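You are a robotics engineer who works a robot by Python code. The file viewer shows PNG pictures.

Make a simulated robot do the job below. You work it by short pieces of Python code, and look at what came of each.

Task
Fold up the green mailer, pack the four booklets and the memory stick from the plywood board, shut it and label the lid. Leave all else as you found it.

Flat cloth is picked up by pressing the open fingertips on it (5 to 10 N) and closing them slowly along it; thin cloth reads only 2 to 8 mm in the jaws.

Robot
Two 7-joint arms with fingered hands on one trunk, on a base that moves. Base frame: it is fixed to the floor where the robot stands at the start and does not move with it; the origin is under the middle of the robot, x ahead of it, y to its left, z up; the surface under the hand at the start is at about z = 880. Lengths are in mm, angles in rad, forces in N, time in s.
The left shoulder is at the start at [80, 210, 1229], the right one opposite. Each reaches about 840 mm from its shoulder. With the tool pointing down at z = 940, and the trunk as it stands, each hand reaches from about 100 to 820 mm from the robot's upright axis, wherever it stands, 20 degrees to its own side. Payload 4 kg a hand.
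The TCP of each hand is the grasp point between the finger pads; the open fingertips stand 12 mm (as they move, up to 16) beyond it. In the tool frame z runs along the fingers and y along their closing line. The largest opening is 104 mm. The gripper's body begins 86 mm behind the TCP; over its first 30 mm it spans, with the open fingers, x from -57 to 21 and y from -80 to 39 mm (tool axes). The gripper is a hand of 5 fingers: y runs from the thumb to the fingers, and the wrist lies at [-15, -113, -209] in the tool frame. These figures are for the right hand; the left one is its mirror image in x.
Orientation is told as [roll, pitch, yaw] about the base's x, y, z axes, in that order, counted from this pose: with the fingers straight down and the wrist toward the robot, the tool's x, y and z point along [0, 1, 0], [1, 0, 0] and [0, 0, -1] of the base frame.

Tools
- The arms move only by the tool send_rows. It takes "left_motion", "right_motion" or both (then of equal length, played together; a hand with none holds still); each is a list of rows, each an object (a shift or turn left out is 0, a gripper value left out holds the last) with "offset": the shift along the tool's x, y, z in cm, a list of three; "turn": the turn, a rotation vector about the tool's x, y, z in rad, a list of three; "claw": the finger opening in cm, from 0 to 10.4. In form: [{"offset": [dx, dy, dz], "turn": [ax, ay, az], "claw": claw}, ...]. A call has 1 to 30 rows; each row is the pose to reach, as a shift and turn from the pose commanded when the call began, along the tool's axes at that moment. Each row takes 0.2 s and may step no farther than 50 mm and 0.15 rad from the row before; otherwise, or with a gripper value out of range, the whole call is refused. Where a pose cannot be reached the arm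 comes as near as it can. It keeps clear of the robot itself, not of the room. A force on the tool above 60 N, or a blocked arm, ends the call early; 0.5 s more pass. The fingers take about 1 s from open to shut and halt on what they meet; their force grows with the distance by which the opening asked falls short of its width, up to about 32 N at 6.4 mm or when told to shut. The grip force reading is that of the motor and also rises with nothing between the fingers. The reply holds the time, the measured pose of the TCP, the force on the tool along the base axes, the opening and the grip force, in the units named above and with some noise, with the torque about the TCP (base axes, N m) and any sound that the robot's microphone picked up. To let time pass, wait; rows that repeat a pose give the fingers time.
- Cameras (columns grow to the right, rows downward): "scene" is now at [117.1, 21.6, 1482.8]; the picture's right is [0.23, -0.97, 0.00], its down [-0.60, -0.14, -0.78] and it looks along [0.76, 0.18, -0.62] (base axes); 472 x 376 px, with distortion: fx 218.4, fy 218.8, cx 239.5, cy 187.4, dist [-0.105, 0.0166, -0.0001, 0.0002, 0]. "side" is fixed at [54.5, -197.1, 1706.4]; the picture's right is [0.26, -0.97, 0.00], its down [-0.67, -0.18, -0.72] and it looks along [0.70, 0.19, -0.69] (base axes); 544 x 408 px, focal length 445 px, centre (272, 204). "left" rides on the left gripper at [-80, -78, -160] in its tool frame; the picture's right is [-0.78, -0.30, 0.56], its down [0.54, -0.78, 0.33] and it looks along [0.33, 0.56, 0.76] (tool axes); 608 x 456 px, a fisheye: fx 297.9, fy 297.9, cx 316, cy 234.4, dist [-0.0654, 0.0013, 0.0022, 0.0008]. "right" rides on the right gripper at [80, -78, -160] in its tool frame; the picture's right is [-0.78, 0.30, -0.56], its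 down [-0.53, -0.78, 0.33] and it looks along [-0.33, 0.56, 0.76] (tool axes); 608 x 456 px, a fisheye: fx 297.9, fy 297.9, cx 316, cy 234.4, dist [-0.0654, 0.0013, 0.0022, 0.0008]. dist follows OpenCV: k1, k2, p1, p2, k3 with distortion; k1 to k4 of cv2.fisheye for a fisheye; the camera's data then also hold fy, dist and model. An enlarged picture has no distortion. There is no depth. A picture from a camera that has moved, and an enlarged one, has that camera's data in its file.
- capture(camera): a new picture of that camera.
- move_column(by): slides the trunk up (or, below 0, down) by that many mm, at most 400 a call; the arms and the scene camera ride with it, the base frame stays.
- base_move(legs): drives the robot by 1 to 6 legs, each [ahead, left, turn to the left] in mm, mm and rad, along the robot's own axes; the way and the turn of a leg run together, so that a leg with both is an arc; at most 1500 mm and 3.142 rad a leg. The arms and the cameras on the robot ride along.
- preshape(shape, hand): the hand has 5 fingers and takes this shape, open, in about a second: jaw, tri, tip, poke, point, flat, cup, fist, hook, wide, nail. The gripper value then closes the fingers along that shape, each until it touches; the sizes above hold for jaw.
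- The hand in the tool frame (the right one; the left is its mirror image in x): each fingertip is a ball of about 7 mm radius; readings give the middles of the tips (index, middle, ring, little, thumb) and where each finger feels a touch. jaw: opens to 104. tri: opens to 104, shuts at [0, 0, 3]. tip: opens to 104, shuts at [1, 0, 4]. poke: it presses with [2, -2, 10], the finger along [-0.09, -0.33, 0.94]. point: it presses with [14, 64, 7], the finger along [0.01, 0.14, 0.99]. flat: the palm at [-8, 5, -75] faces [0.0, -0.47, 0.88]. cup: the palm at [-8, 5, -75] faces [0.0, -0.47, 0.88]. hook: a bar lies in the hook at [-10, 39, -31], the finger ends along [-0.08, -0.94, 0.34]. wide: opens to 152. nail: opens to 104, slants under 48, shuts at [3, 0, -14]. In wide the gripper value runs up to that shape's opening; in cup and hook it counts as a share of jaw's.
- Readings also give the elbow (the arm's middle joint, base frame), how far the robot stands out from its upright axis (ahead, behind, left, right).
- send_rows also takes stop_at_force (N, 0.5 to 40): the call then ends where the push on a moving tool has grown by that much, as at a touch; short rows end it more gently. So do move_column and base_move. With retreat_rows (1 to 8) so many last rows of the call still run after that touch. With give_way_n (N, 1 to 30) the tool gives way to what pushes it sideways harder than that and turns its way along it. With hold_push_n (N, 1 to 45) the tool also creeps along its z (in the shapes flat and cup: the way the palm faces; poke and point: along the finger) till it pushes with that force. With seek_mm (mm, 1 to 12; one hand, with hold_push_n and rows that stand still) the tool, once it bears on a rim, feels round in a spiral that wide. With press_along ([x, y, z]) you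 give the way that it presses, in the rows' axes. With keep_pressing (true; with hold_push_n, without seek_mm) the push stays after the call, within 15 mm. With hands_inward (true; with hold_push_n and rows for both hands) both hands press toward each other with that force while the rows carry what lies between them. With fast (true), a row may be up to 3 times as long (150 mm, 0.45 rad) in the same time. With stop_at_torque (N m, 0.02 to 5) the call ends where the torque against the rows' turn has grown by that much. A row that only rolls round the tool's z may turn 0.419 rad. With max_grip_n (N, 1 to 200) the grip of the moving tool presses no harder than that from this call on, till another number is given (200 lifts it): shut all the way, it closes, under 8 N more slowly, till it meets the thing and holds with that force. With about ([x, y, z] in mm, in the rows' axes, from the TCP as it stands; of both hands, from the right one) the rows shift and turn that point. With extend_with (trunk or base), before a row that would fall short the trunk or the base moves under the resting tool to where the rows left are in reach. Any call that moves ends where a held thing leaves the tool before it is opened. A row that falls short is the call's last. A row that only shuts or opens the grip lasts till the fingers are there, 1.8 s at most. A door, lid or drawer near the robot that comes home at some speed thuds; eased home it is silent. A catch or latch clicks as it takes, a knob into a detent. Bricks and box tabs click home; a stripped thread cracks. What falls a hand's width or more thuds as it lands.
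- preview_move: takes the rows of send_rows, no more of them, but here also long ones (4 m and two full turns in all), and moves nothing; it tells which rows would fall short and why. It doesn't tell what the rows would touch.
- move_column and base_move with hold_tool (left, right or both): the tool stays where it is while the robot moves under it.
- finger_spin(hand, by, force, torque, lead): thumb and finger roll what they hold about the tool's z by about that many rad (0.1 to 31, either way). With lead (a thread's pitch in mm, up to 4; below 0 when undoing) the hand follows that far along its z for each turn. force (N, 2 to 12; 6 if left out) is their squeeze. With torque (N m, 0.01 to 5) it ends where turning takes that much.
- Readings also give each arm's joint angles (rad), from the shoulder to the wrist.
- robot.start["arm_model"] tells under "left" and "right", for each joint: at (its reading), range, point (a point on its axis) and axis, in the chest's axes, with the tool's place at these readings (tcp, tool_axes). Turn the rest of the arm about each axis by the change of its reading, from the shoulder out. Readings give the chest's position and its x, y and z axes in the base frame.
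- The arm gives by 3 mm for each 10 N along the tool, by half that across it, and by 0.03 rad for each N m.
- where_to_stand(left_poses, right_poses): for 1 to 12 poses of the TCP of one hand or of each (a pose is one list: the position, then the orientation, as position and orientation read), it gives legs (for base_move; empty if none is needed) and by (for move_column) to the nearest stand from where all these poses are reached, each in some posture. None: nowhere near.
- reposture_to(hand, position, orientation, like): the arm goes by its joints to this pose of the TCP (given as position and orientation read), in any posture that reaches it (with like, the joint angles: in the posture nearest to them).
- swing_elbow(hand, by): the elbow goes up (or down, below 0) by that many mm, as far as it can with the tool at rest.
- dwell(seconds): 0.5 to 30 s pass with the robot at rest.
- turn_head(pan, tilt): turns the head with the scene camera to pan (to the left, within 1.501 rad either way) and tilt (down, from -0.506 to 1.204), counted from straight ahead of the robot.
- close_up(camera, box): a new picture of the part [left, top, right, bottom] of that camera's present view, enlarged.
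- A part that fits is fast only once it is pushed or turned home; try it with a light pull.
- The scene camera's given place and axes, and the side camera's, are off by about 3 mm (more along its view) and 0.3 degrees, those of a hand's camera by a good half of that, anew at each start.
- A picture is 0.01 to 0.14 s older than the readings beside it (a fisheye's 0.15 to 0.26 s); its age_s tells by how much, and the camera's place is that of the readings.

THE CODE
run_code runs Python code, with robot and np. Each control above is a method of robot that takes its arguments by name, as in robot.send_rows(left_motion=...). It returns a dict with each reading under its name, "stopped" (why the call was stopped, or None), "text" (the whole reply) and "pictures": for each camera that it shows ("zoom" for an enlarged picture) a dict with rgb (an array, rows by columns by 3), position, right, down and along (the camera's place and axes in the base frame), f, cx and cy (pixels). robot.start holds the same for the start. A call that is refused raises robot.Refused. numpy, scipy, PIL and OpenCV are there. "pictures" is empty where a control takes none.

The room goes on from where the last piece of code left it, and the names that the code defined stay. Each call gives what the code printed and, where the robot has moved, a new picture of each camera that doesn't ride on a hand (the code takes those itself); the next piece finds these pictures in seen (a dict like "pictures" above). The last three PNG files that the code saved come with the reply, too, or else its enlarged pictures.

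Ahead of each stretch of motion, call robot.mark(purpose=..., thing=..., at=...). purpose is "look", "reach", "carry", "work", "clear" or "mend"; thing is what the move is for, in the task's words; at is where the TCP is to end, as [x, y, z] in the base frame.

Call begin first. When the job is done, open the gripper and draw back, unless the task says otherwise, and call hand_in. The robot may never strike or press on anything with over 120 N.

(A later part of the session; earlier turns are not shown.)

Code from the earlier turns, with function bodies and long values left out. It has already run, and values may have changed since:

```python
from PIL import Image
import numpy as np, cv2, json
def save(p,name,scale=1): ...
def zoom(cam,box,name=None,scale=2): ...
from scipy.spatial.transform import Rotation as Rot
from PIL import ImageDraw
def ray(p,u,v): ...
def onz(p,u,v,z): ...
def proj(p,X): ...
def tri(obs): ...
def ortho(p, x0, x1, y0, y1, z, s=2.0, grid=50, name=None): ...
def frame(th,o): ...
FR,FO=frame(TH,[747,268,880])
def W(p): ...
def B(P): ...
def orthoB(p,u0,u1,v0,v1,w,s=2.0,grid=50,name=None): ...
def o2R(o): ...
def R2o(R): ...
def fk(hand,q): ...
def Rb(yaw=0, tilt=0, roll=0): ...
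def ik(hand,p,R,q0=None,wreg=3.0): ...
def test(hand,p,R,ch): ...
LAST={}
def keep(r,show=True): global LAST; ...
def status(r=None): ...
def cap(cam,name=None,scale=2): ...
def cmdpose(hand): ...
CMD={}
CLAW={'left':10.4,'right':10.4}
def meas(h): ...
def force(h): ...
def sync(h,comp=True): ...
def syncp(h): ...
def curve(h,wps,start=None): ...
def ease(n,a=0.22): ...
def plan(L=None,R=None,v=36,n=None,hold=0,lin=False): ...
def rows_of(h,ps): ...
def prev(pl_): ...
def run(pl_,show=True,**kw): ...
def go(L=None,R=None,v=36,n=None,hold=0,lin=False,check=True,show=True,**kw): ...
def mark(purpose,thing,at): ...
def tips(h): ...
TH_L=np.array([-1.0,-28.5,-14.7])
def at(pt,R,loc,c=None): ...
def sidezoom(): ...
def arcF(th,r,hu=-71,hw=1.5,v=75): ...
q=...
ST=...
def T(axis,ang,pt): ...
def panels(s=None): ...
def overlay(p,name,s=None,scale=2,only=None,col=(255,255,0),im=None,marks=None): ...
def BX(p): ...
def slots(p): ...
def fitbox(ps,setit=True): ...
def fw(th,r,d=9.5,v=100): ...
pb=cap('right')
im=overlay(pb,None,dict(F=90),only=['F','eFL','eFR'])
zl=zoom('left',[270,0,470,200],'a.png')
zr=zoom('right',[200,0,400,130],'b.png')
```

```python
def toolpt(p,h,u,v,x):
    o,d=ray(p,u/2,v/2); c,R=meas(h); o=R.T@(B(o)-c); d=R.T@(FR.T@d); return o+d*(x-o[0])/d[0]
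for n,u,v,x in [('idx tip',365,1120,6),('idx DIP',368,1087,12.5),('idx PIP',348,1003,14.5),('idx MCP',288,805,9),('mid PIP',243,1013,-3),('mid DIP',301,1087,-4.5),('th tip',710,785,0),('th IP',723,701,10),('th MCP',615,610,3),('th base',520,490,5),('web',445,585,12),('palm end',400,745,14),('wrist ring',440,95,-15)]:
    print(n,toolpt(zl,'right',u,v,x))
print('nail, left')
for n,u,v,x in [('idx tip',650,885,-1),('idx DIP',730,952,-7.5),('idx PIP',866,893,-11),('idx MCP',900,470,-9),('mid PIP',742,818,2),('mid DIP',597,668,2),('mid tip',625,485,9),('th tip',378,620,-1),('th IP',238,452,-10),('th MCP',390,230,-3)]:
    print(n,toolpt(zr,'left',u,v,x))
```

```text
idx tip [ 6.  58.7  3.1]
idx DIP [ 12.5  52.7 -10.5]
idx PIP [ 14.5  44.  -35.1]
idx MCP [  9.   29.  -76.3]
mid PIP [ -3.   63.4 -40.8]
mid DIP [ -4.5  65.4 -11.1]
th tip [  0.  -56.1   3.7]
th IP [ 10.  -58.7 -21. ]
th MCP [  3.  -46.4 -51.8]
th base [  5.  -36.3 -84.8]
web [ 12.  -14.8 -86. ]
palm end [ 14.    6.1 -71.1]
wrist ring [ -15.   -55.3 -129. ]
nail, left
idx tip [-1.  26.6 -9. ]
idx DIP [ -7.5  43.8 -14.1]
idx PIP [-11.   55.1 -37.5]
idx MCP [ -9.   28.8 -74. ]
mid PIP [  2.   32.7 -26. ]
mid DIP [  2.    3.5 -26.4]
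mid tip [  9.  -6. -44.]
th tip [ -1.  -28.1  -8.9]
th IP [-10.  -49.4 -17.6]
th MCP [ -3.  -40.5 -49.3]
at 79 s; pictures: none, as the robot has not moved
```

```python
def two_link(mcp,tip,l1,l2,sgn):
    mcp=np.array(mcp,float); tip=np.array(tip,float); d=tip-mcp; D=min(np.linalg.norm(d),l1+l2-0.3); e=d/np.linalg.norm(d)
    a=(l1*l1-l2*l2+D*D)/(2*D); hh=np.sqrt(max(l1*l1-a*a,0)); n=np.array([0,e[2],-e[1]]); n/=np.linalg.norm(n)
    return mcp+a*e+sgn*hh*n,n
def handspheres(h,claw=10.4,shape='jaw'):
    g=claw*5+7; S=[]
    def seg(n,a,b,ra,rb,k=4):
        for t in np.linspace(0,1,k): S.append((n,np.array(a)*(1-t)+np.array(b)*t,ra*(1-t)+rb*t))
    if shape=='jaw':
        F={'i':((9,29,-75),(6,g,3.5),42,41.5),'m':((-10,31,-78),(-11,g,4),46,45),'r':((-28,28,-79),(-27.5,g+.5,0),43,44),'l':((-45,22,-84),(-43,g,-12-7*(claw>8)),37,39)}
        for n,(m,t,l1,l2) in F.items():
            P,nn=two_link(m,t,l1,l2,1); t=np.array(t,float); Dp=P+(t-P)*0.6+nn*(1+(10.4-claw)*0.45)
            seg(n+'1',m,P,9.5,8.5); seg(n+'2',P,Dp,8,7,3); seg(n+'3',Dp,t,6.5,6.5,2); S.append((n+'T',t,6.8))
        tt=np.array([0,-g-1,2.5]); tm=np.array([3,-46+(10.4-claw)*1.0,-52]); P,_=two_link(tm,tt,33,27,-1)
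    else:
        tt=np.array([1,-g-1.5,-14.5]); tm=np.array([3,-40,-52]); P=np.array([1,-g-25,-23.]); 
        t=np.array([1,g,-13.6]); seg('i1',(9,29,-75),(5,g+28,-42),9.5,8.5); seg('i2',(5,g+28,-42),(2,g+16,-20),8,7,3); seg('i3',(2,g+16,-20),t,6.5,6.5,2); S.append(('iT',t,6.8))
        for n,x,dz in (('m',-9,0),('r',-25,-7),('l',-38,-14)):
            seg(n+'1',(x,29,-78),(x,30,-32+dz),9.5,8.5); seg(n+'2',(x,30,-32+dz),(x,2,-31+dz),8,7,3); seg(n+'3',(x,2,-31+dz),(x,-4,-47+dz),6.5,6.5,2)
    seg('t0',(3,-38,-85),tm,19,14); seg('t1',tm,P,12,10,3); seg('t2',P,tt,8.5,8,3); S.append(('tT',tt,7.8))
    for x in (6,-8,-22,-41): seg('palm',(x,20,-82),(-15+(x+15)*0.6,-42,-120),17,20,5)
    seg('ring',(-15,-64,-143),(-15,-85,-172),40,40,2); S.append(('wrist',np.array([-15,-113,-209.]),58))
    S.append(('cam',np.array([84,-86,-172.]),26)); seg('boom',(70,-90,-175),(10,-85,-172),9,9,3)
    N=[s[0] for s in S]; P=np.array([s[1] for s in S],float); Rr=np.array([s[2] for s in S])
    if h=='left': P=P*[-1,1,1]
    return N,P,Rr
from matplotlib.path import Path as MPath
def polydist(P,Q):
    c=Q.mean(0); U,_,Vt=np.linalg.svd(Q-c); e1,e2,n=Vt
    q=np.stack([(Q-c)@e1,(Q-c)@e2],1); p=np.stack([(P-c)@e1,(P-c)@e2],1); dn=np.abs((P-c)@n)
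    ins=MPath(q).contains_points(p); d2=np.full(len(P),1e9)
    for i in range(len(q)):
        a,b=q[i],q[(i+1)%len(q)]; t=np.clip((p-a)@(b-a)/max((b-a)@(b-a),1e-9),0,1); d2=np.minimum(d2,np.linalg.norm(p-a-t[:,None]*(b-a),axis=1))
    d2[ins]=0
    return np.hypot(dn,d2)
def clear(h,p,R,claw=10.4,shape='jaw',s=None,lim=8,skip=()):
    N,P,Rr=handspheres(h,claw,shape); P=p+P@R.T; out={}
    for n,Q in panels(s).items():
        if n.startswith('slot') or n in skip: continue
        d=polydist(P,Q)-Rr-1.5
        for i in np.nonzero(d<lim)[0]:
            k=N[i]+':'+n; out[k]=min(out.get(k,99),d[i])
    d=P[:,2]-Rr; ok=(P[:,0]>-186-Rr*.5)&(P[:,1]<320+Rr*.5)
    for i in np.nonzero(ok&(d<lim))[0]: k=N[i]+':table'; out[k]=min(out.get(k,99),d[i])
    return ' '.join(f'{k}={v:.0f}' for k,v in sorted(out.items(),key=lambda x:x[1])[:9])
def forkR(rho,a,b,side=1):
    t=np.radians(rho); er=np.array([np.cos(t),0,np.sin(t)]); en=np.array([-np.sin(t),0,np.cos(t)]); ev=np.array([0,side*1.,0])
    a,b=np.radians([a,b]); f=-ev*np.cos(b)-er*np.sin(b)
    z=f*np.cos(a)+en*np.sin(a); y=-en*np.cos(a)+f*np.sin(a)
    return np.stack([np.cross(y,z),y,z],1)
def YW(R): return Rot.from_euler('z',ST['yaw'],degrees=True).as_matrix()@R
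def bw(th,r,d=8.3,v=100):
    t=np.radians(th); return BX([79+r*np.cos(t)+d*np.sin(t),v,1.5+r*np.sin(t)-d*np.cos(t)])
def iks(h,p,R,q0=None):
    ch=B(LAST['chest position']); q,e,ea=ik(h,p-ch,R,q0); _,_,P,_=fk(h,q)
    return q,f"ik {e:.0f}/{ea:.2f} q={np.round(q,1).tolist()} elb={np.round(P[3]+ch)} wr={np.round(P[5]+ch)}"
MID=np.array([11,59,4.]); RING=np.array([27.5,59.5,0.])
sv=dict(ST); ST['u']=-85
q=np.array([0.3,0.8,0,1.0,0,0,1.5])
for th,rho,a,b,loc,r_ in [(35,15,25,-3,MID,68),(55,45,30,5,MID,68),(80,70,33,15,MID,68),(105,78,35,25,RING,58),(135,80,35,35,RING,62),(135,90,35,45,RING,62),(135,95,30,50,RING,62)]:
    p,R,_=at(bw(th,r_),YW(forkR(rho,a,b)),loc); q,t=iks('left',p,R,q)
    print(th,rho,a,b,np.round(p),t,'\n    ',clear('left',p,R,s=dict(Bk=th,lid=-max(5,th-112))))
ST.update(sv)
```

```text
Traceback (most recent call last):
  File "code37", line 28, in <module>
    from matplotlib.path import Path as MPath
ModuleNotFoundError: No module named 'matplotlib'
at 79 s; pictures: none, as the robot has not moved
```

```python
def polydist(P,Q):
    c=Q.mean(0); U,_,Vt=np.linalg.svd(Q-c); e1,e2,n=Vt
    q=np.stack([(Q-c)@e1,(Q-c)@e2],1); p=np.stack([(P-c)@e1,(P-c)@e2],1); dn=np.abs((P-c)@n)
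    ins=np.zeros(len(P),bool); d2=np.full(len(P),1e9)
    for i in range(len(q)):
        a,b=q[i],q[(i+1)%len(q)]; t=np.clip((p-a)@(b-a)/max((b-a)@(b-a),1e-9),0,1); d2=np.minimum(d2,np.linalg.norm(p-a-t[:,None]*(b-a),axis=1))
        if abs(b[1]-a[1])>1e-9: ins^=((a[1]>p[:,1])!=(b[1]>p[:,1]))&(p[:,0]<(b[0]-a[0])*(p[:,1]-a[1])/(b[1]-a[1])+a[0])
    d2[ins]=0
    return np.hypot(dn,d2)
def clear(h,p,R,claw=10.4,shape='jaw',s=None,lim=8,skip=()):
    N,P,Rr=handspheres(h,claw,shape); P=p+P@R.T; out={}
    for n,Q in panels(s).items():
        if n.startswith('slot') or n in skip: continue
        d=polydist(P,Q)-Rr-1.5
        for i in np.nonzero(d<lim)[0]:
            k=N[i]+':'+n; out[k]=min(out.get(k,99),d[i])
    d=P[:,2]-Rr; ok=(P[:,0]>-186-Rr*.5)&(P[:,1]<320+Rr*.5)
    for i in np.nonzero(ok&(d<lim))[0]: k=N[i]+':table'; out[k]=min(out.get(k,99),d[i])
    return ' '.join(f'{k}={v:.0f}' for k,v in sorted(out.items(),key=lambda x:x[1])[:9])
def forkR(rho,a,b,side=1):
    t=np.radians(rho); er=np.array([np.cos(t),0,np.sin(t)]); en=np.array([-np.sin(t),0,np.cos(t)]); ev=np.array([0,side*1.,0])
    a,b=np.radians([a,b]); f=-ev*np.cos(b)-er*np.sin(b)
    z=f*np.cos(a)+en*np.sin(a); y=-en*np.cos(a)+f*np.sin(a)
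    return np.stack([np.cross(y,z),y,z],1)
def YW(R): return Rot.from_euler('z',ST['yaw'],degrees=True).as_matrix()@R
def bw(th,r,d=8.3,v=100):
    t=np.radians(th); return BX([79+r*np.cos(t)+d*np.sin(t),v,1.5+r*np.sin(t)-d*np.cos(t)])
def iks(h,p,R,q0=None):
    ch=B(LAST['chest position']); q,e,ea=ik(h,p-ch,R,q0); _,_,P,_=fk(h,q)
    return q,f"ik {e:.0f}/{ea:.2f} q={np.round(q,1).tolist()} elb={np.round(P[3]+ch)} wr={np.round(P[5]+ch)}"
def drawhand(p,h,name,claw=10.4,shape='jaw'):
    im=Image.fromarray(p['rgb'].astype(np.uint8)); im=im.resize((im.width*2,im.height*2),Image.LANCZOS); D=ImageDraw.Draw(im,'RGBA')
    N,P,Rr=handspheres(h,claw,shape); c,R=meas(h); X=W(c+P@R.T); uv=proj(p,X)*2; rr=np.linalg.norm(proj(p,X+Rr[:,None]*p['right'])*2-uv,axis=1)
    for (x,y),r_ in zip(uv,rr): D.ellipse([x-r_,y-r_,x+r_,y+r_],outline=(255,255,0,140))
    im.save(name)
drawhand(zl,'right','a.png'); drawhand(zoom('side',[110,160,260,290]),'right','b.png')
MID=np.array([11,59,4.]); RING=np.array([27.5,59.5,0.])
sv=dict(ST); ST['u']=-85
q=np.array([0.3,0.8,0,1.0,0,0,1.5])
for th,rho,a,b,loc,r_ in [(35,15,25,-3,MID,68),(55,45,30,5,MID,68),(80,70,33,15,MID,68),(105,78,35,25,RING,58),(135,80,35,35,RING,62),(135,90,35,45,RING,62),(135,95,30,50,RING,62)]:
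    p,R,_=at(bw(th,r_),YW(forkR(rho,a,b)),loc); q,t=iks('left',p,R,q)
    print(th,rho,a,b,np.round(p),t,'\n    ',clear('left',p,R,s=dict(Bk=th,lid=-max(5,th-112))))
ST.update(sv)
```

```text
35 15 25 -3 [ 54. 120.  86.] ik 0/0.00 q=[0.2, 0.7, 0.3, 0.6, 1.1, -1.8, 0.9] elb=[-232.  233.  170.] wr=[ 30. 358.  93.] 
     palm:eBL=-16 l1:eBL=-9 rT:B=-4 r1:eBL=-4 r3:B=-3 lT:B=-2 lT:eBL=-2 l3:B=-2 l3:eBL=-2
55 45 30 5 [ 19. 124.  97.] ik 0/0.00 q=[0.3, 0.7, 0.3, 0.6, 1.1, -1.9, 0.4] elb=[-229.  239.  173.] wr=[ 34. 362.  97.] 
     palm:eBL=-5 rT:B=-0 r3:B=-0 mT:B=-0 m3:B=0 mT:lid=2 iT:lid=2 m3:lid=2 i3:lid=3
80 70 33 15 [-20. 125. 102.] ik 0/0.00 q=[0.2, 0.6, 0.2, 0.9, 1.1, -2.0, 0.1] elb=[-252.  232.  157.] wr=[ 20. 357. 139.] 
     rT:B=-0 mT:B=-0 r3:B=0 m3:B=0 mT:lid=2 iT:lid=2 m3:lid=2 i3:lid=3 palm:eBL=4
105 78 35 25 [-49. 114. 108.] ik 0/0.00 q=[0.2, 0.5, 0.1, 1.2, 1.1, -2.0, 0.1] elb=[-277.  227.  145.] wr=[  2. 333. 187.] 
     t0:dL=-3 rT:B=-0 r3:B=0 t1:dL=4 mT:B=4 mT:lid=4 m3:B=4 m3:lid=4 lT:B=6
135 80 35 35 [-82. 107. 101.] ik 0/0.00 q=[0.3, 0.4, -0.0, 1.4, 1.0, -2.0, 0.2] elb=[-306.  230.  134.] wr=[-28. 308. 218.] 
     t0:dL=-7 t1:dL=-6 rT:B=-0 r3:B=0 lT:eBL=3 lT:B=3 l3:eBL=3 l3:B=3 rT:lid=6
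135 90 35 45 [-90. 100.  95.] ik 0/0.00 q=[0.3, 0.3, -0.1, 1.6, 0.9, -1.9, 0.1] elb=[-326.  223.  128.] wr=[-58. 277. 251.] 
     t0:dL=-12 t1:dL=-9 rT:B=-0 r3:B=0 mT:B=5 mT:lid=5 m3:B=5 m3:lid=5 rT:lid=6
135 95 30 50 [-96.  94.  87.] ik 0/0.00 q=[0.3, 0.2, -0.1, 1.8, 0.8, -1.8, 0.1] elb=[-363.  213.  121.] wr=[-100.  258.  259.] 
     t0:dL=-15 rT:B=0 r3:B=0 mT:B=3 m3:B=4 mT:lid=4 m3:lid=4 palm:dL=5 rT:lid=6
at 81 s; pictures: a.png, b.png
```

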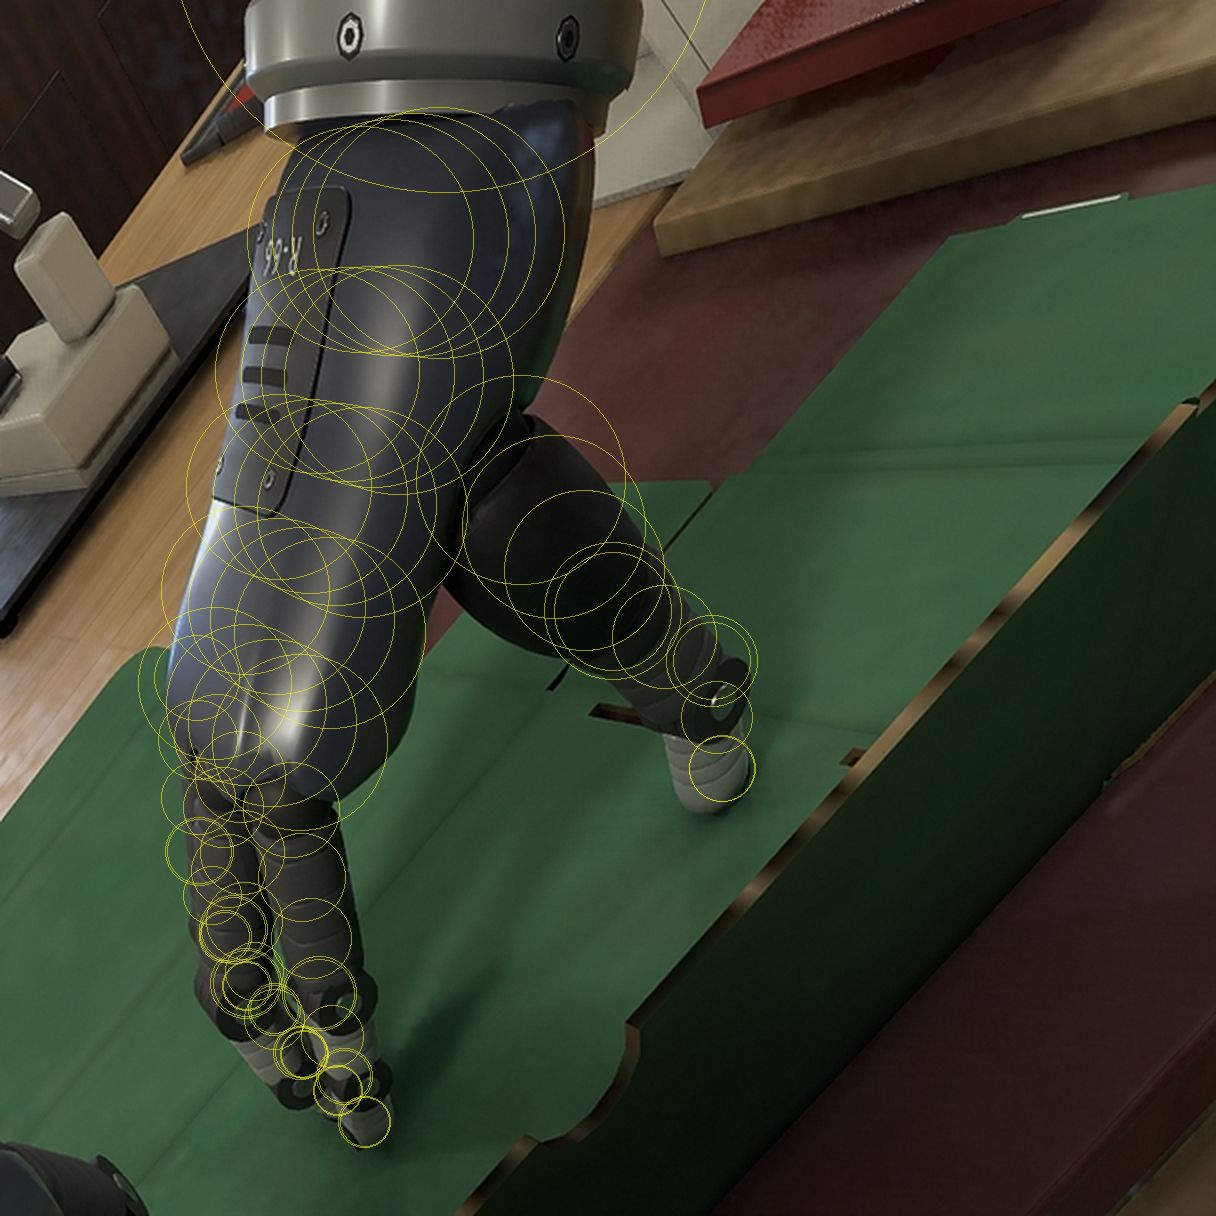

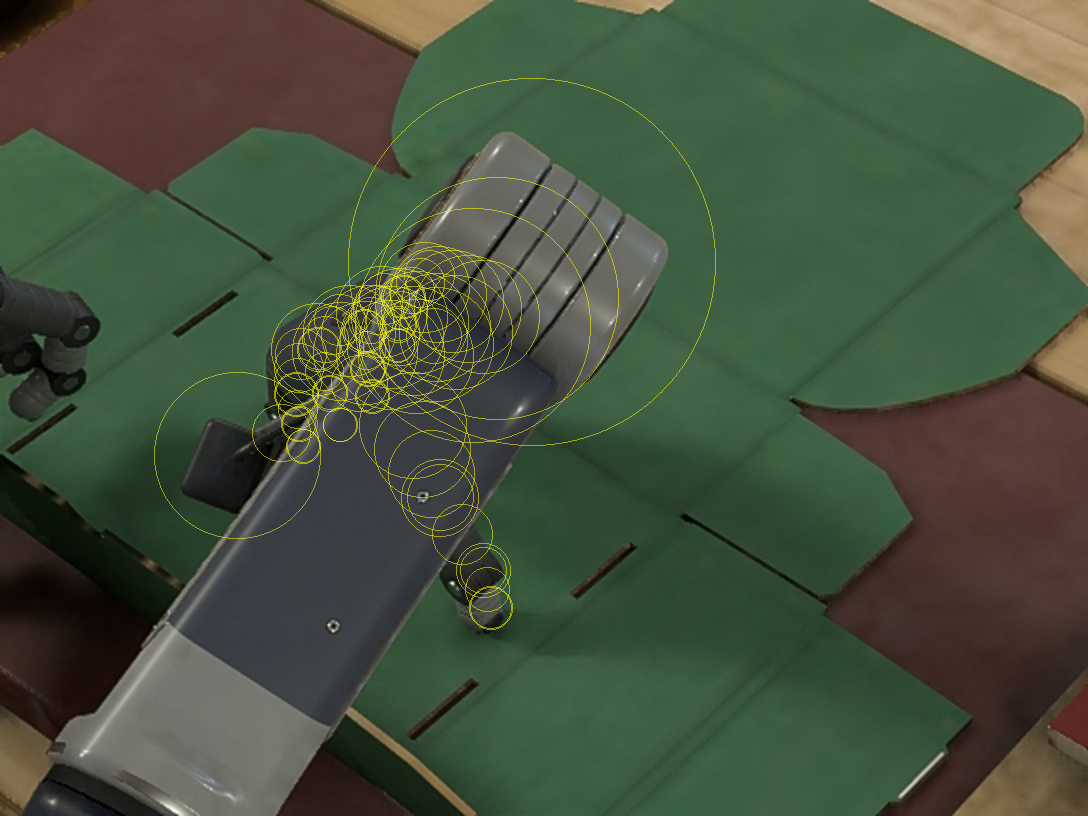

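```python
def dists(h,p,R,claw,shape,s,names=None):
    N,P,Rr=handspheres(h,claw,shape); P=p+P@R.T; pan=panels(s)
    D={n:polydist(P,Q)-Rr-1.5 for n,Q in pan.items() if not n.startswith('slot') and (names is None or n in names)}
    return N,P,Rr,D
ST['u']=-85; ch=B(LAST['chest position'])
import itertools
for th,lids in [(35,[-10]),(60,[-8]),(90,[0]),(115,[0,-10]),(135,[-10,-25])]:
    best=[]
    for rho,a,b,v_ in itertools.product(sorted(set([min(th,x) for x in (60,75,90,105,120)]+[th-20 if th<70 else 60])),(15,25,35),(-10,0,10,20,30),(102,112)):
        R=YW(forkR(rho,a,b)); r_=58 if th>70 else 52
        p,R,_=at(bw(th,r_,v=v_),R,RING); worst=99
        for ld in lids:
            N,P,Rr,D=dists('left',p,R,10.4,'jaw',dict(Bk=th,lid=ld),['B','lid','eBL','dL','eFL','F','sL','iL'])
            fing=np.array([n[0] in 'imrl' and n not in('ring',) and n[1] in 'T32' for n in N])
            for k,d in D.items():
                dd=d+np.where(fing&(k in('B','lid','eBL')),9,0); worst=min(worst,dd.min())
            worst=min(worst,(P[:,2]-Rr).min()+3)
        best.append((worst,rho,a,b,v_,p,R))
    best.sort(key=lambda x:-x[0]); k=0
    for w_,rho,a,b,v_,p,R in best[:25]:
        q,e,ea=ik('left',p-ch,R,np.array([0.3,0.6,0.1,1.0,1.0,-1.7,0.2]))
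        if e<2 and q[5]>-1.97:
            print(th,round(w_),rho,a,b,v_,np.round(q,2).tolist()); k+=1
            if k>3: break
print('right')
for yaw,tl,ro,claw,u_,v_ in [(80,0,0,10.4,-45,-40),(85,0,20,10.4,-35,-40),(85,0,-20,10.4,-35,-40),(85,20,-20,1,-35,-5),(85,30,-15,1,-38,0),(80,35,-15,1,-35,10)]:
    R=YW(Rb(yaw,tl,ro)); p=BX([u_,v_,13])
    out=[]
    for ld in (-10,-20,-30,-40):
        N,P,Rr,D=dists('right',p,R,claw,'jaw',dict(Bk=135,lid=ld)); out.append(round(min(D[k].min() for k in ('B','lid','dR','tuck','eBR'))))
    print(yaw,tl,ro,claw,out,'front',round(min(D['F'].min(),D['eFR'].min())),iks('right',p,R)[1])
ST.update(sv)
```

```text
35 -3 35 25 20 112 [0.27, 0.9, 0.07, 0.34, 0.98, -1.87, 0.45]
35 -3 15 15 20 112 [0.24, 0.97, 0.04, 0.28, 0.92, -1.85, 0.76]
35 -4 35 25 20 102 [0.25, 0.88, 0.08, 0.37, 0.99, -1.87, 0.47]
35 -5 15 15 20 102 [0.22, 0.95, 0.05, 0.31, 0.92, -1.85, 0.79]
60 9 40 35 20 102 [0.27, 1.0, 0.08, 0.12, 1.0, -1.93, 0.28]
60 7 40 35 20 112 [0.29, 1.04, 0.08, 0.05, 0.98, -1.92, 0.24]
60 6 40 35 10 112 [0.32, 0.87, 0.15, 0.24, 1.08, -1.94, 0.32]
60 4 40 35 10 102 [0.29, 0.85, 0.16, 0.29, 1.09, -1.94, 0.34]
90 8 60 25 20 112 [0.28, 0.51, 0.11, 1.11, 1.1, -1.95, 0.37]
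90 6 90 35 20 102 [0.3, 0.46, 0.09, 1.12, 1.16, -1.92, -0.13]
90 5 75 25 20 112 [0.3, 0.41, 0.11, 1.23, 1.14, -1.88, 0.14]
90 4 90 35 10 102 [0.31, 0.48, 0.14, 0.95, 1.25, -1.95, -0.24]
115 9 105 35 20 102 [0.33, 0.29, 0.11, 1.3, 1.2, -1.89, -0.38]
115 7 90 25 20 112 [0.33, 0.24, 0.14, 1.39, 1.2, -1.84, -0.11]
115 5 90 25 20 102 [0.31, 0.22, 0.13, 1.41, 1.21, -1.82, -0.1]
115 5 105 35 10 102 [0.33, 0.35, 0.15, 1.09, 1.29, -1.95, -0.48]
135 7 105 35 20 112 [0.36, 0.25, 0.12, 1.32, 1.19, -1.93, -0.41]
135 6 105 35 20 102 [0.34, 0.23, 0.11, 1.34, 1.2, -1.9, -0.4]
135 6 105 25 20 112 [0.35, 0.11, 0.16, 1.43, 1.27, -1.79, -0.44]
135 4 90 25 20 112 [0.34, 0.18, 0.14, 1.42, 1.2, -1.85, -0.14]
right
80 0 0 10.4 [-39, -27, -6, 6] front 15 ik 0/0.00 q=[-0.4, 0.0, 0.2, 1.8, 0.6, -1.6, -1.1] elb=[-414. -222.  118.] wr=[-139. -157.  222.]
85 0 20 10.4 [-18, -18, -23, -38] front 29 ik 0/0.00 q=[-0.3, 0.3, 0.2, 1.5, 0.7, -1.9, -1.0] elb=[-337. -196.  125.] wr=[ -49. -166.  205.]
85 0 -20 10.4 [-16, 5, 16, 16] front 6 ik 0/0.00 q=[-0.6, -0.2, 0.2, 2.0, 0.5, -1.2, -1.2] elb=[-459. -252.  126.] wr=[-191. -150.  215.]
85 20 -20 1 [-5, 7, 18, 20] front -2 ik 0/0.00 q=[-0.5, -0.3, 0.2, 1.9, 1.0, -1.0, -1.5] elb=[-484. -261.  134.] wr=[-197. -176.  164.]
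85 30 -15 1 [-5, 6, 16, 20] front -6 ik 0/0.00 q=[-0.3, -0.2, 0.2, 1.7, 1.2, -1.1, -1.7] elb=[-483. -245.  131.] wr=[-185. -199.  135.]
80 35 -15 1 [-3, 8, 17, 18] front -20 ik 0/0.00 q=[-0.3, -0.3, 0.1, 1.7, 1.3, -1.0, -1.7] elb=[-496. -246.  136.] wr=[-201. -192.  117.]
at 81 s; pictures: none, as the robot has not moved
```

```python
syncp('right')
Rent=forkR(8,14,8)
Pw=at([52,232,26],Rent,MID,10.4)
Lw=[([-138,95,85],Rb(-18,0),4.5),([-95,185,120],Rot.from_rotvec(0.35*Rot.from_matrix(Rent@Rb(-18,0).T).as_rotvec()).as_matrix()@Rb(-18,0),7),(Pw[0]+[-15,8,28],Rot.from_rotvec(0.9*Rot.from_matrix(Rent@Rb(-18,0).T).as_rotvec()).as_matrix()@Rb(-18,0),10),Pw]
pR=CMD['right'][0]
Rg=YW(Rb(0,-2))
Rw=[(pR+[0,0,45],Rb(74,0),9.5),([-95,-15,108],Rb(35,-2),6.5),(BX([-84,52,98]),YW(Rb(4,-2)),5),(BX([-84,58,50]),Rg,4.5)]
pl_=plan(Lw,Rw,v=36); print(len(pl_['left']),Pw[0]); prev(pl_)
ql=np.array(LAST['left_joint angles']); qr=np.array(LAST['right_joint angles'])
for i in range(0,len(pl_['left']),2):
    a=pl_['left'][i]; b=pl_['right'][i]
    ql,t=iks('left',a[0],a[1],ql); qr,t2=iks('right',b[0],b[1],qr)
    Nl,Pl,rl=handspheres('left',a[2],'nail'); Nr,Pr,rr=handspheres('right',b[2])
    d=np.linalg.norm((a[0]+Pl@a[1].T)[:,None]-(b[0]+Pr@b[1].T)[None],axis=2)-rl[:,None]-rr[None]
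    print(i,round(d.min()),t,'|',clear('left',a[0],a[1],a[2],'jaw' if i>8 else 'nail'),'|R',clear('right',b[0],b[1],b[2]))
```

```text
24 [ 57.5 248.4  83.6]
preview: every row is in reach
0 70 ik 0/0.00 q=[0.3, -0.4, -0.5, 2.2, -0.0, -1.2, -0.2] elb=[-533.  172.  152.] wr=[-252.  145.  256.] | m2:F=6 m3:F=7 |R mT:base=-3 t2:base=-2 m3:base=-2 tT:base=-2 iT:base=-2 i3:base=-2 mT:table=0 t2:table=1 m3:table=1
2 75 ik 0/0.00 q=[0.3, -0.3, -0.6, 2.3, -0.1, -1.4, -0.1] elb=[-491.  185.  133.] wr=[-240.  145.  295.] |  |R 
4 87 ik 0/0.00 q=[0.3, -0.1, -0.5, 2.3, 0.1, -1.7, -0.0] elb=[-436.  199.  121.] wr=[-212.  165.  319.] |  |R 
6 119 ik 0/0.00 q=[0.4, 0.1, -0.4, 2.2, 0.3, -1.9, 0.1] elb=[-378.  219.  119.] wr=[-169.  218.  335.] |  |R 
8 154 ik 0/0.00 q=[0.7, 0.3, -0.5, 2.0, 0.6, -2.0, 0.3] elb=[-344.  258.  129.] wr=[-125.  277.  334.] |  |R 
10 176 ik 0/0.00 q=[0.8, 0.5, -0.6, 1.8, 0.8, -2.0, 0.5] elb=[-325.  298.  144.] wr=[-84. 323. 322.] |  |R 
12 190 ik 0/0.00 q=[0.8, 0.6, -0.5, 1.5, 0.9, -2.0, 0.6] elb=[-301.  319.  160.] wr=[-41. 366. 304.] |  |R 
14 200 ik 0/0.00 q=[0.8, 0.7, -0.5, 1.2, 1.0, -2.0, 0.6] elb=[-273.  333.  179.] wr=[  0. 407. 279.] |  |R 
16 214 ik 0/0.00 q=[0.7, 0.8, -0.4, 0.9, 1.1, -2.0, 0.7] elb=[-245.  341.  201.] wr=[ 34. 442. 250.] |  |R 
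18 232 ik 0/0.00 q=[0.6, 0.9, -0.4, 0.6, 1.1, -2.0, 0.7] elb=[-217.  345.  227.] wr=[ 58. 468. 218.] |  |R 
20 245 ik 0/0.00 q=[0.6, 1.0, -0.3, 0.3, 1.2, -1.9, 0.8] elb=[-196.  345.  248.] wr=[ 66. 479. 187.] |  |R 
22 241 ik 1/0.01 q=[0.5, 1.1, -0.3, 0.0, 1.2, -1.9, 0.7] elb=[-180.  341.  266.] wr=[ 64. 478. 156.] |  |R
at 85 s; pictures: scene, side
```

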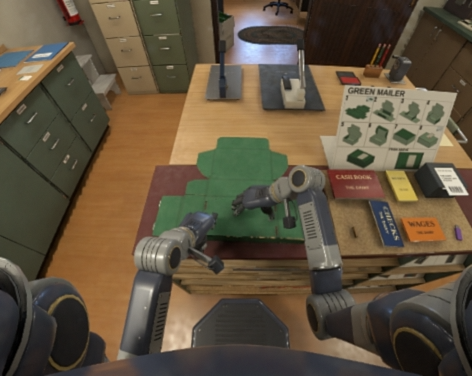

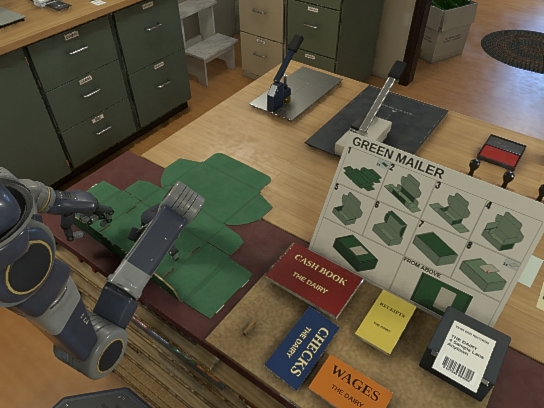

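```python
def Rmix(Ra,Rb_,t): return Rot.from_rotvec(t*Rot.from_matrix(Rb_@Ra.T).as_rotvec()).as_matrix()@Ra
Rwt=forkR(8,12,-15)
Pw=at([35,292,52],Rwt,MID,10.4)
Lw=[([-138,97,85],Rb(-18,0),4.5),([-95,195,122],Rmix(Rb(-18,0),Rwt,0.4),7),Pw]
pl_=plan(Lw,Rw,v=36); print(len(pl_['left']),Pw[0]); ok=prev(pl_)
print(iks('left',Pw[0],Pw[1],ql)[1],clear('left',Pw[0],Pw[1]))
if ok:
    mark('reach','green mailer front wall',BX([-84,58,50]))
    r=run(pl_)
    r=keep(robot.preshape(shape='jaw',hand='left'),False); CLAW['left']=10.4
    cap('left','a.png'); cap('right','b.png')
```

```text
26 [ 33.5 310.5 109.2]
preview: every row is in reach
ik 0/0.00 q=[0.8, 0.7, -0.2, 0.8, 1.2, -1.9, 1.2] elb=[-279.  334.  177.] wr=[-49. 527. 166.] 
t=93.4 stopped=None
 L p=[ 32.6 309.  110.1] rpy=[-150.6   73.7  -46.6] F=[ 0.1 -0.4  0.1] w=94.0 g=0.0 q=[0.85, 0.68, -0.23, 0.81, 1.27, -1.87, 1.19] elb=[-286.  336.  173.]
 R p=[-142.3   54.6   50. ] rpy=[ 0.1  2.2 -1.5] F=[-0.9  0.4  0.5] w=45.0 g=0.0 q=[-0.83, 0.17, -0.25, 1.83, -0.5, -1.69, 0.98] elb=[-368. -198.  122.]
  * left joints allow a turn about the tool's z of: [2.094, -0.524]
  * right joints allow a turn about the tool's z of: [0.524, -4.538]
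at 95 s; pictures: scene, side, a.png, b.png
```

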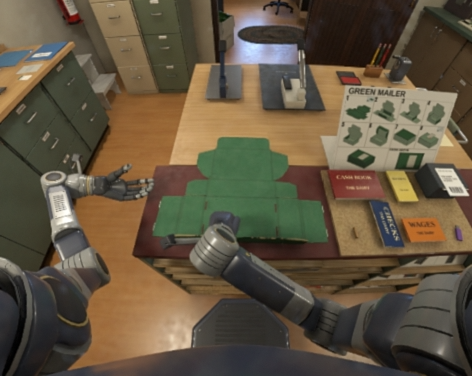

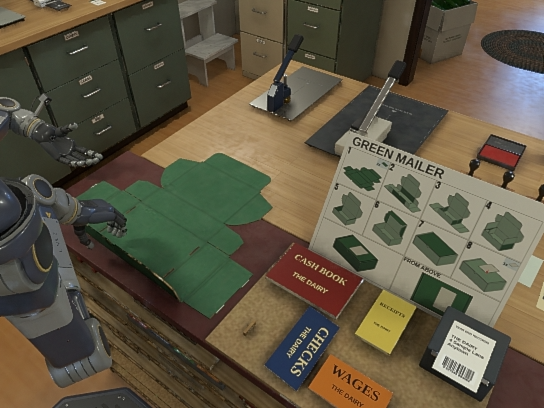

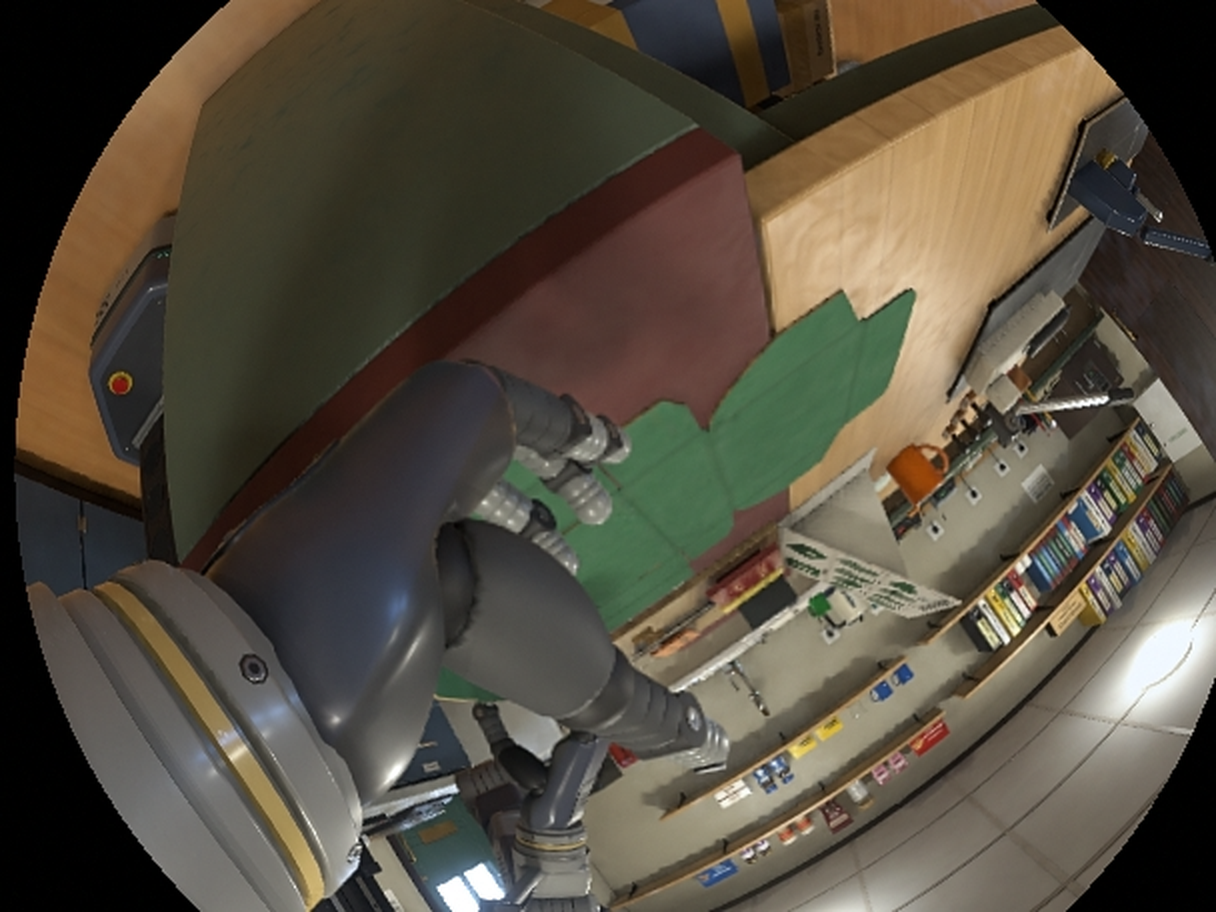

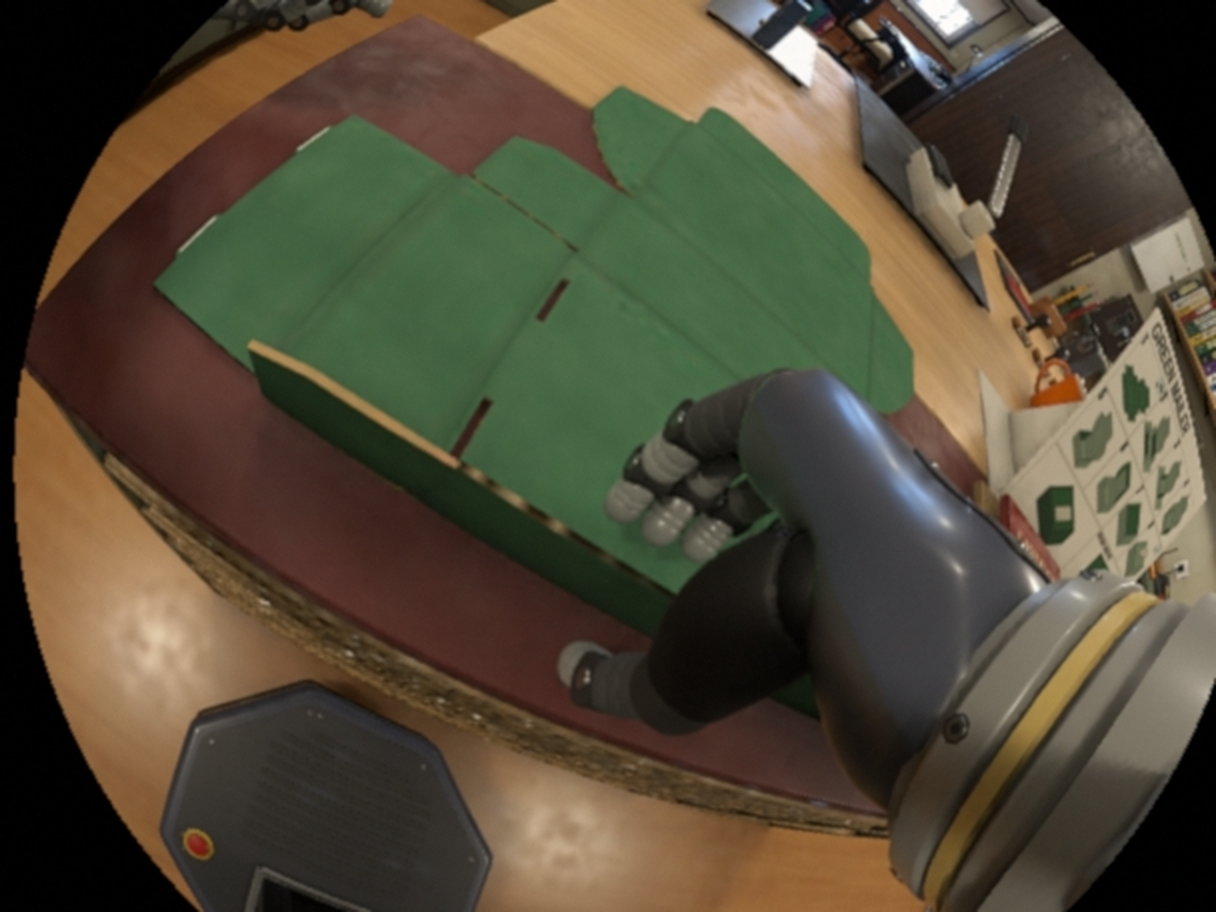

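```python
mark('work','green mailer',[-156,50,140])
r=go(R=[(CMD['right'][0],None,0.0)],n=2,hold=2,max_grip_n=18,check=False)
r=go(R=[([-146,53,80],Rb(0,-5,3)),([-156,50,140],Rb(0,-12,8))],n=8,hold=1)
zl=cap('left','a.png'); cap('right','b.png'); print(LAST['left_fingertips'])
zoom('side',[60,130,300,310],'c.png')
```

```text
t=97.9 stopped=None
 L p=[ 32.7 309.1 110.2] rpy=[-150.6   73.6  -46.8] F=[ 0.2  0.4 -0.2] w=103.7 g=0.0 q=[0.85, 0.68, -0.23, 0.81, 1.27, -1.87, 1.19] elb=[-285.  339.  175.]
 R p=[-142.2   54.7   50.4] rpy=[ 0.1  2.2 -1.6] F=[-0.1  1.1  0.2] w=0.0 g=18.2 q=[-0.83, 0.17, -0.26, 1.83, -0.5, -1.69, 0.98] elb=[-370. -196.  123.]
  * left_mean force: [-0.03, -0.07, -0.03]
  * right_mean force: [0.0, 0.09, -0.13]
  * right_touch: [[2.6, 0.1, 5.3], [-10.7, 0.2, 5.7], [-28.2, -1.3, 1.4], None, [-0.2, -3.8, 1.7]]
  * right joints allow a turn about the tool's z of: [0.524, -4.538]
preview: every row is in reach
t=99.9 stopped=None
 L p=[ 32.6 309.2 110.1] rpy=[-150.7   73.6  -46.8] F=[-0.6 -0.4  0.5] w=103.7 g=0.1 q=[0.85, 0.68, -0.23, 0.81, 1.27, -1.87, 1.19] elb=[-285.  336.  174.]
 R p=[-158.    48.7  140.8] rpy=[ 8.  12.   0.1] F=[0.5 0.6 0.7] w=0.0 g=17.7 q=[-0.88, 0.36, -0.04, 2.04, -0.29, -2.01, 0.81] elb=[-340. -149.  131.]
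  * right_touch: [[3.5, 0.5, 5.1], [-10.0, -0.3, 3.7], [-27.2, -2.7, 0.8], None, [-0.2, -2.9, 1.1]]
  * right joints allow a turn about the tool's z of: [0.0, -4.538]
[[-5.6, 59.5, 4.0], [11.3, 58.9, 3.5], [28.1, 59.1, -0.8], [43.0, 56.8, -19.6], [0.0, -59.4, 1.6]]
at 100 s; pictures: scene, side, a.png, b.png, c.png
```

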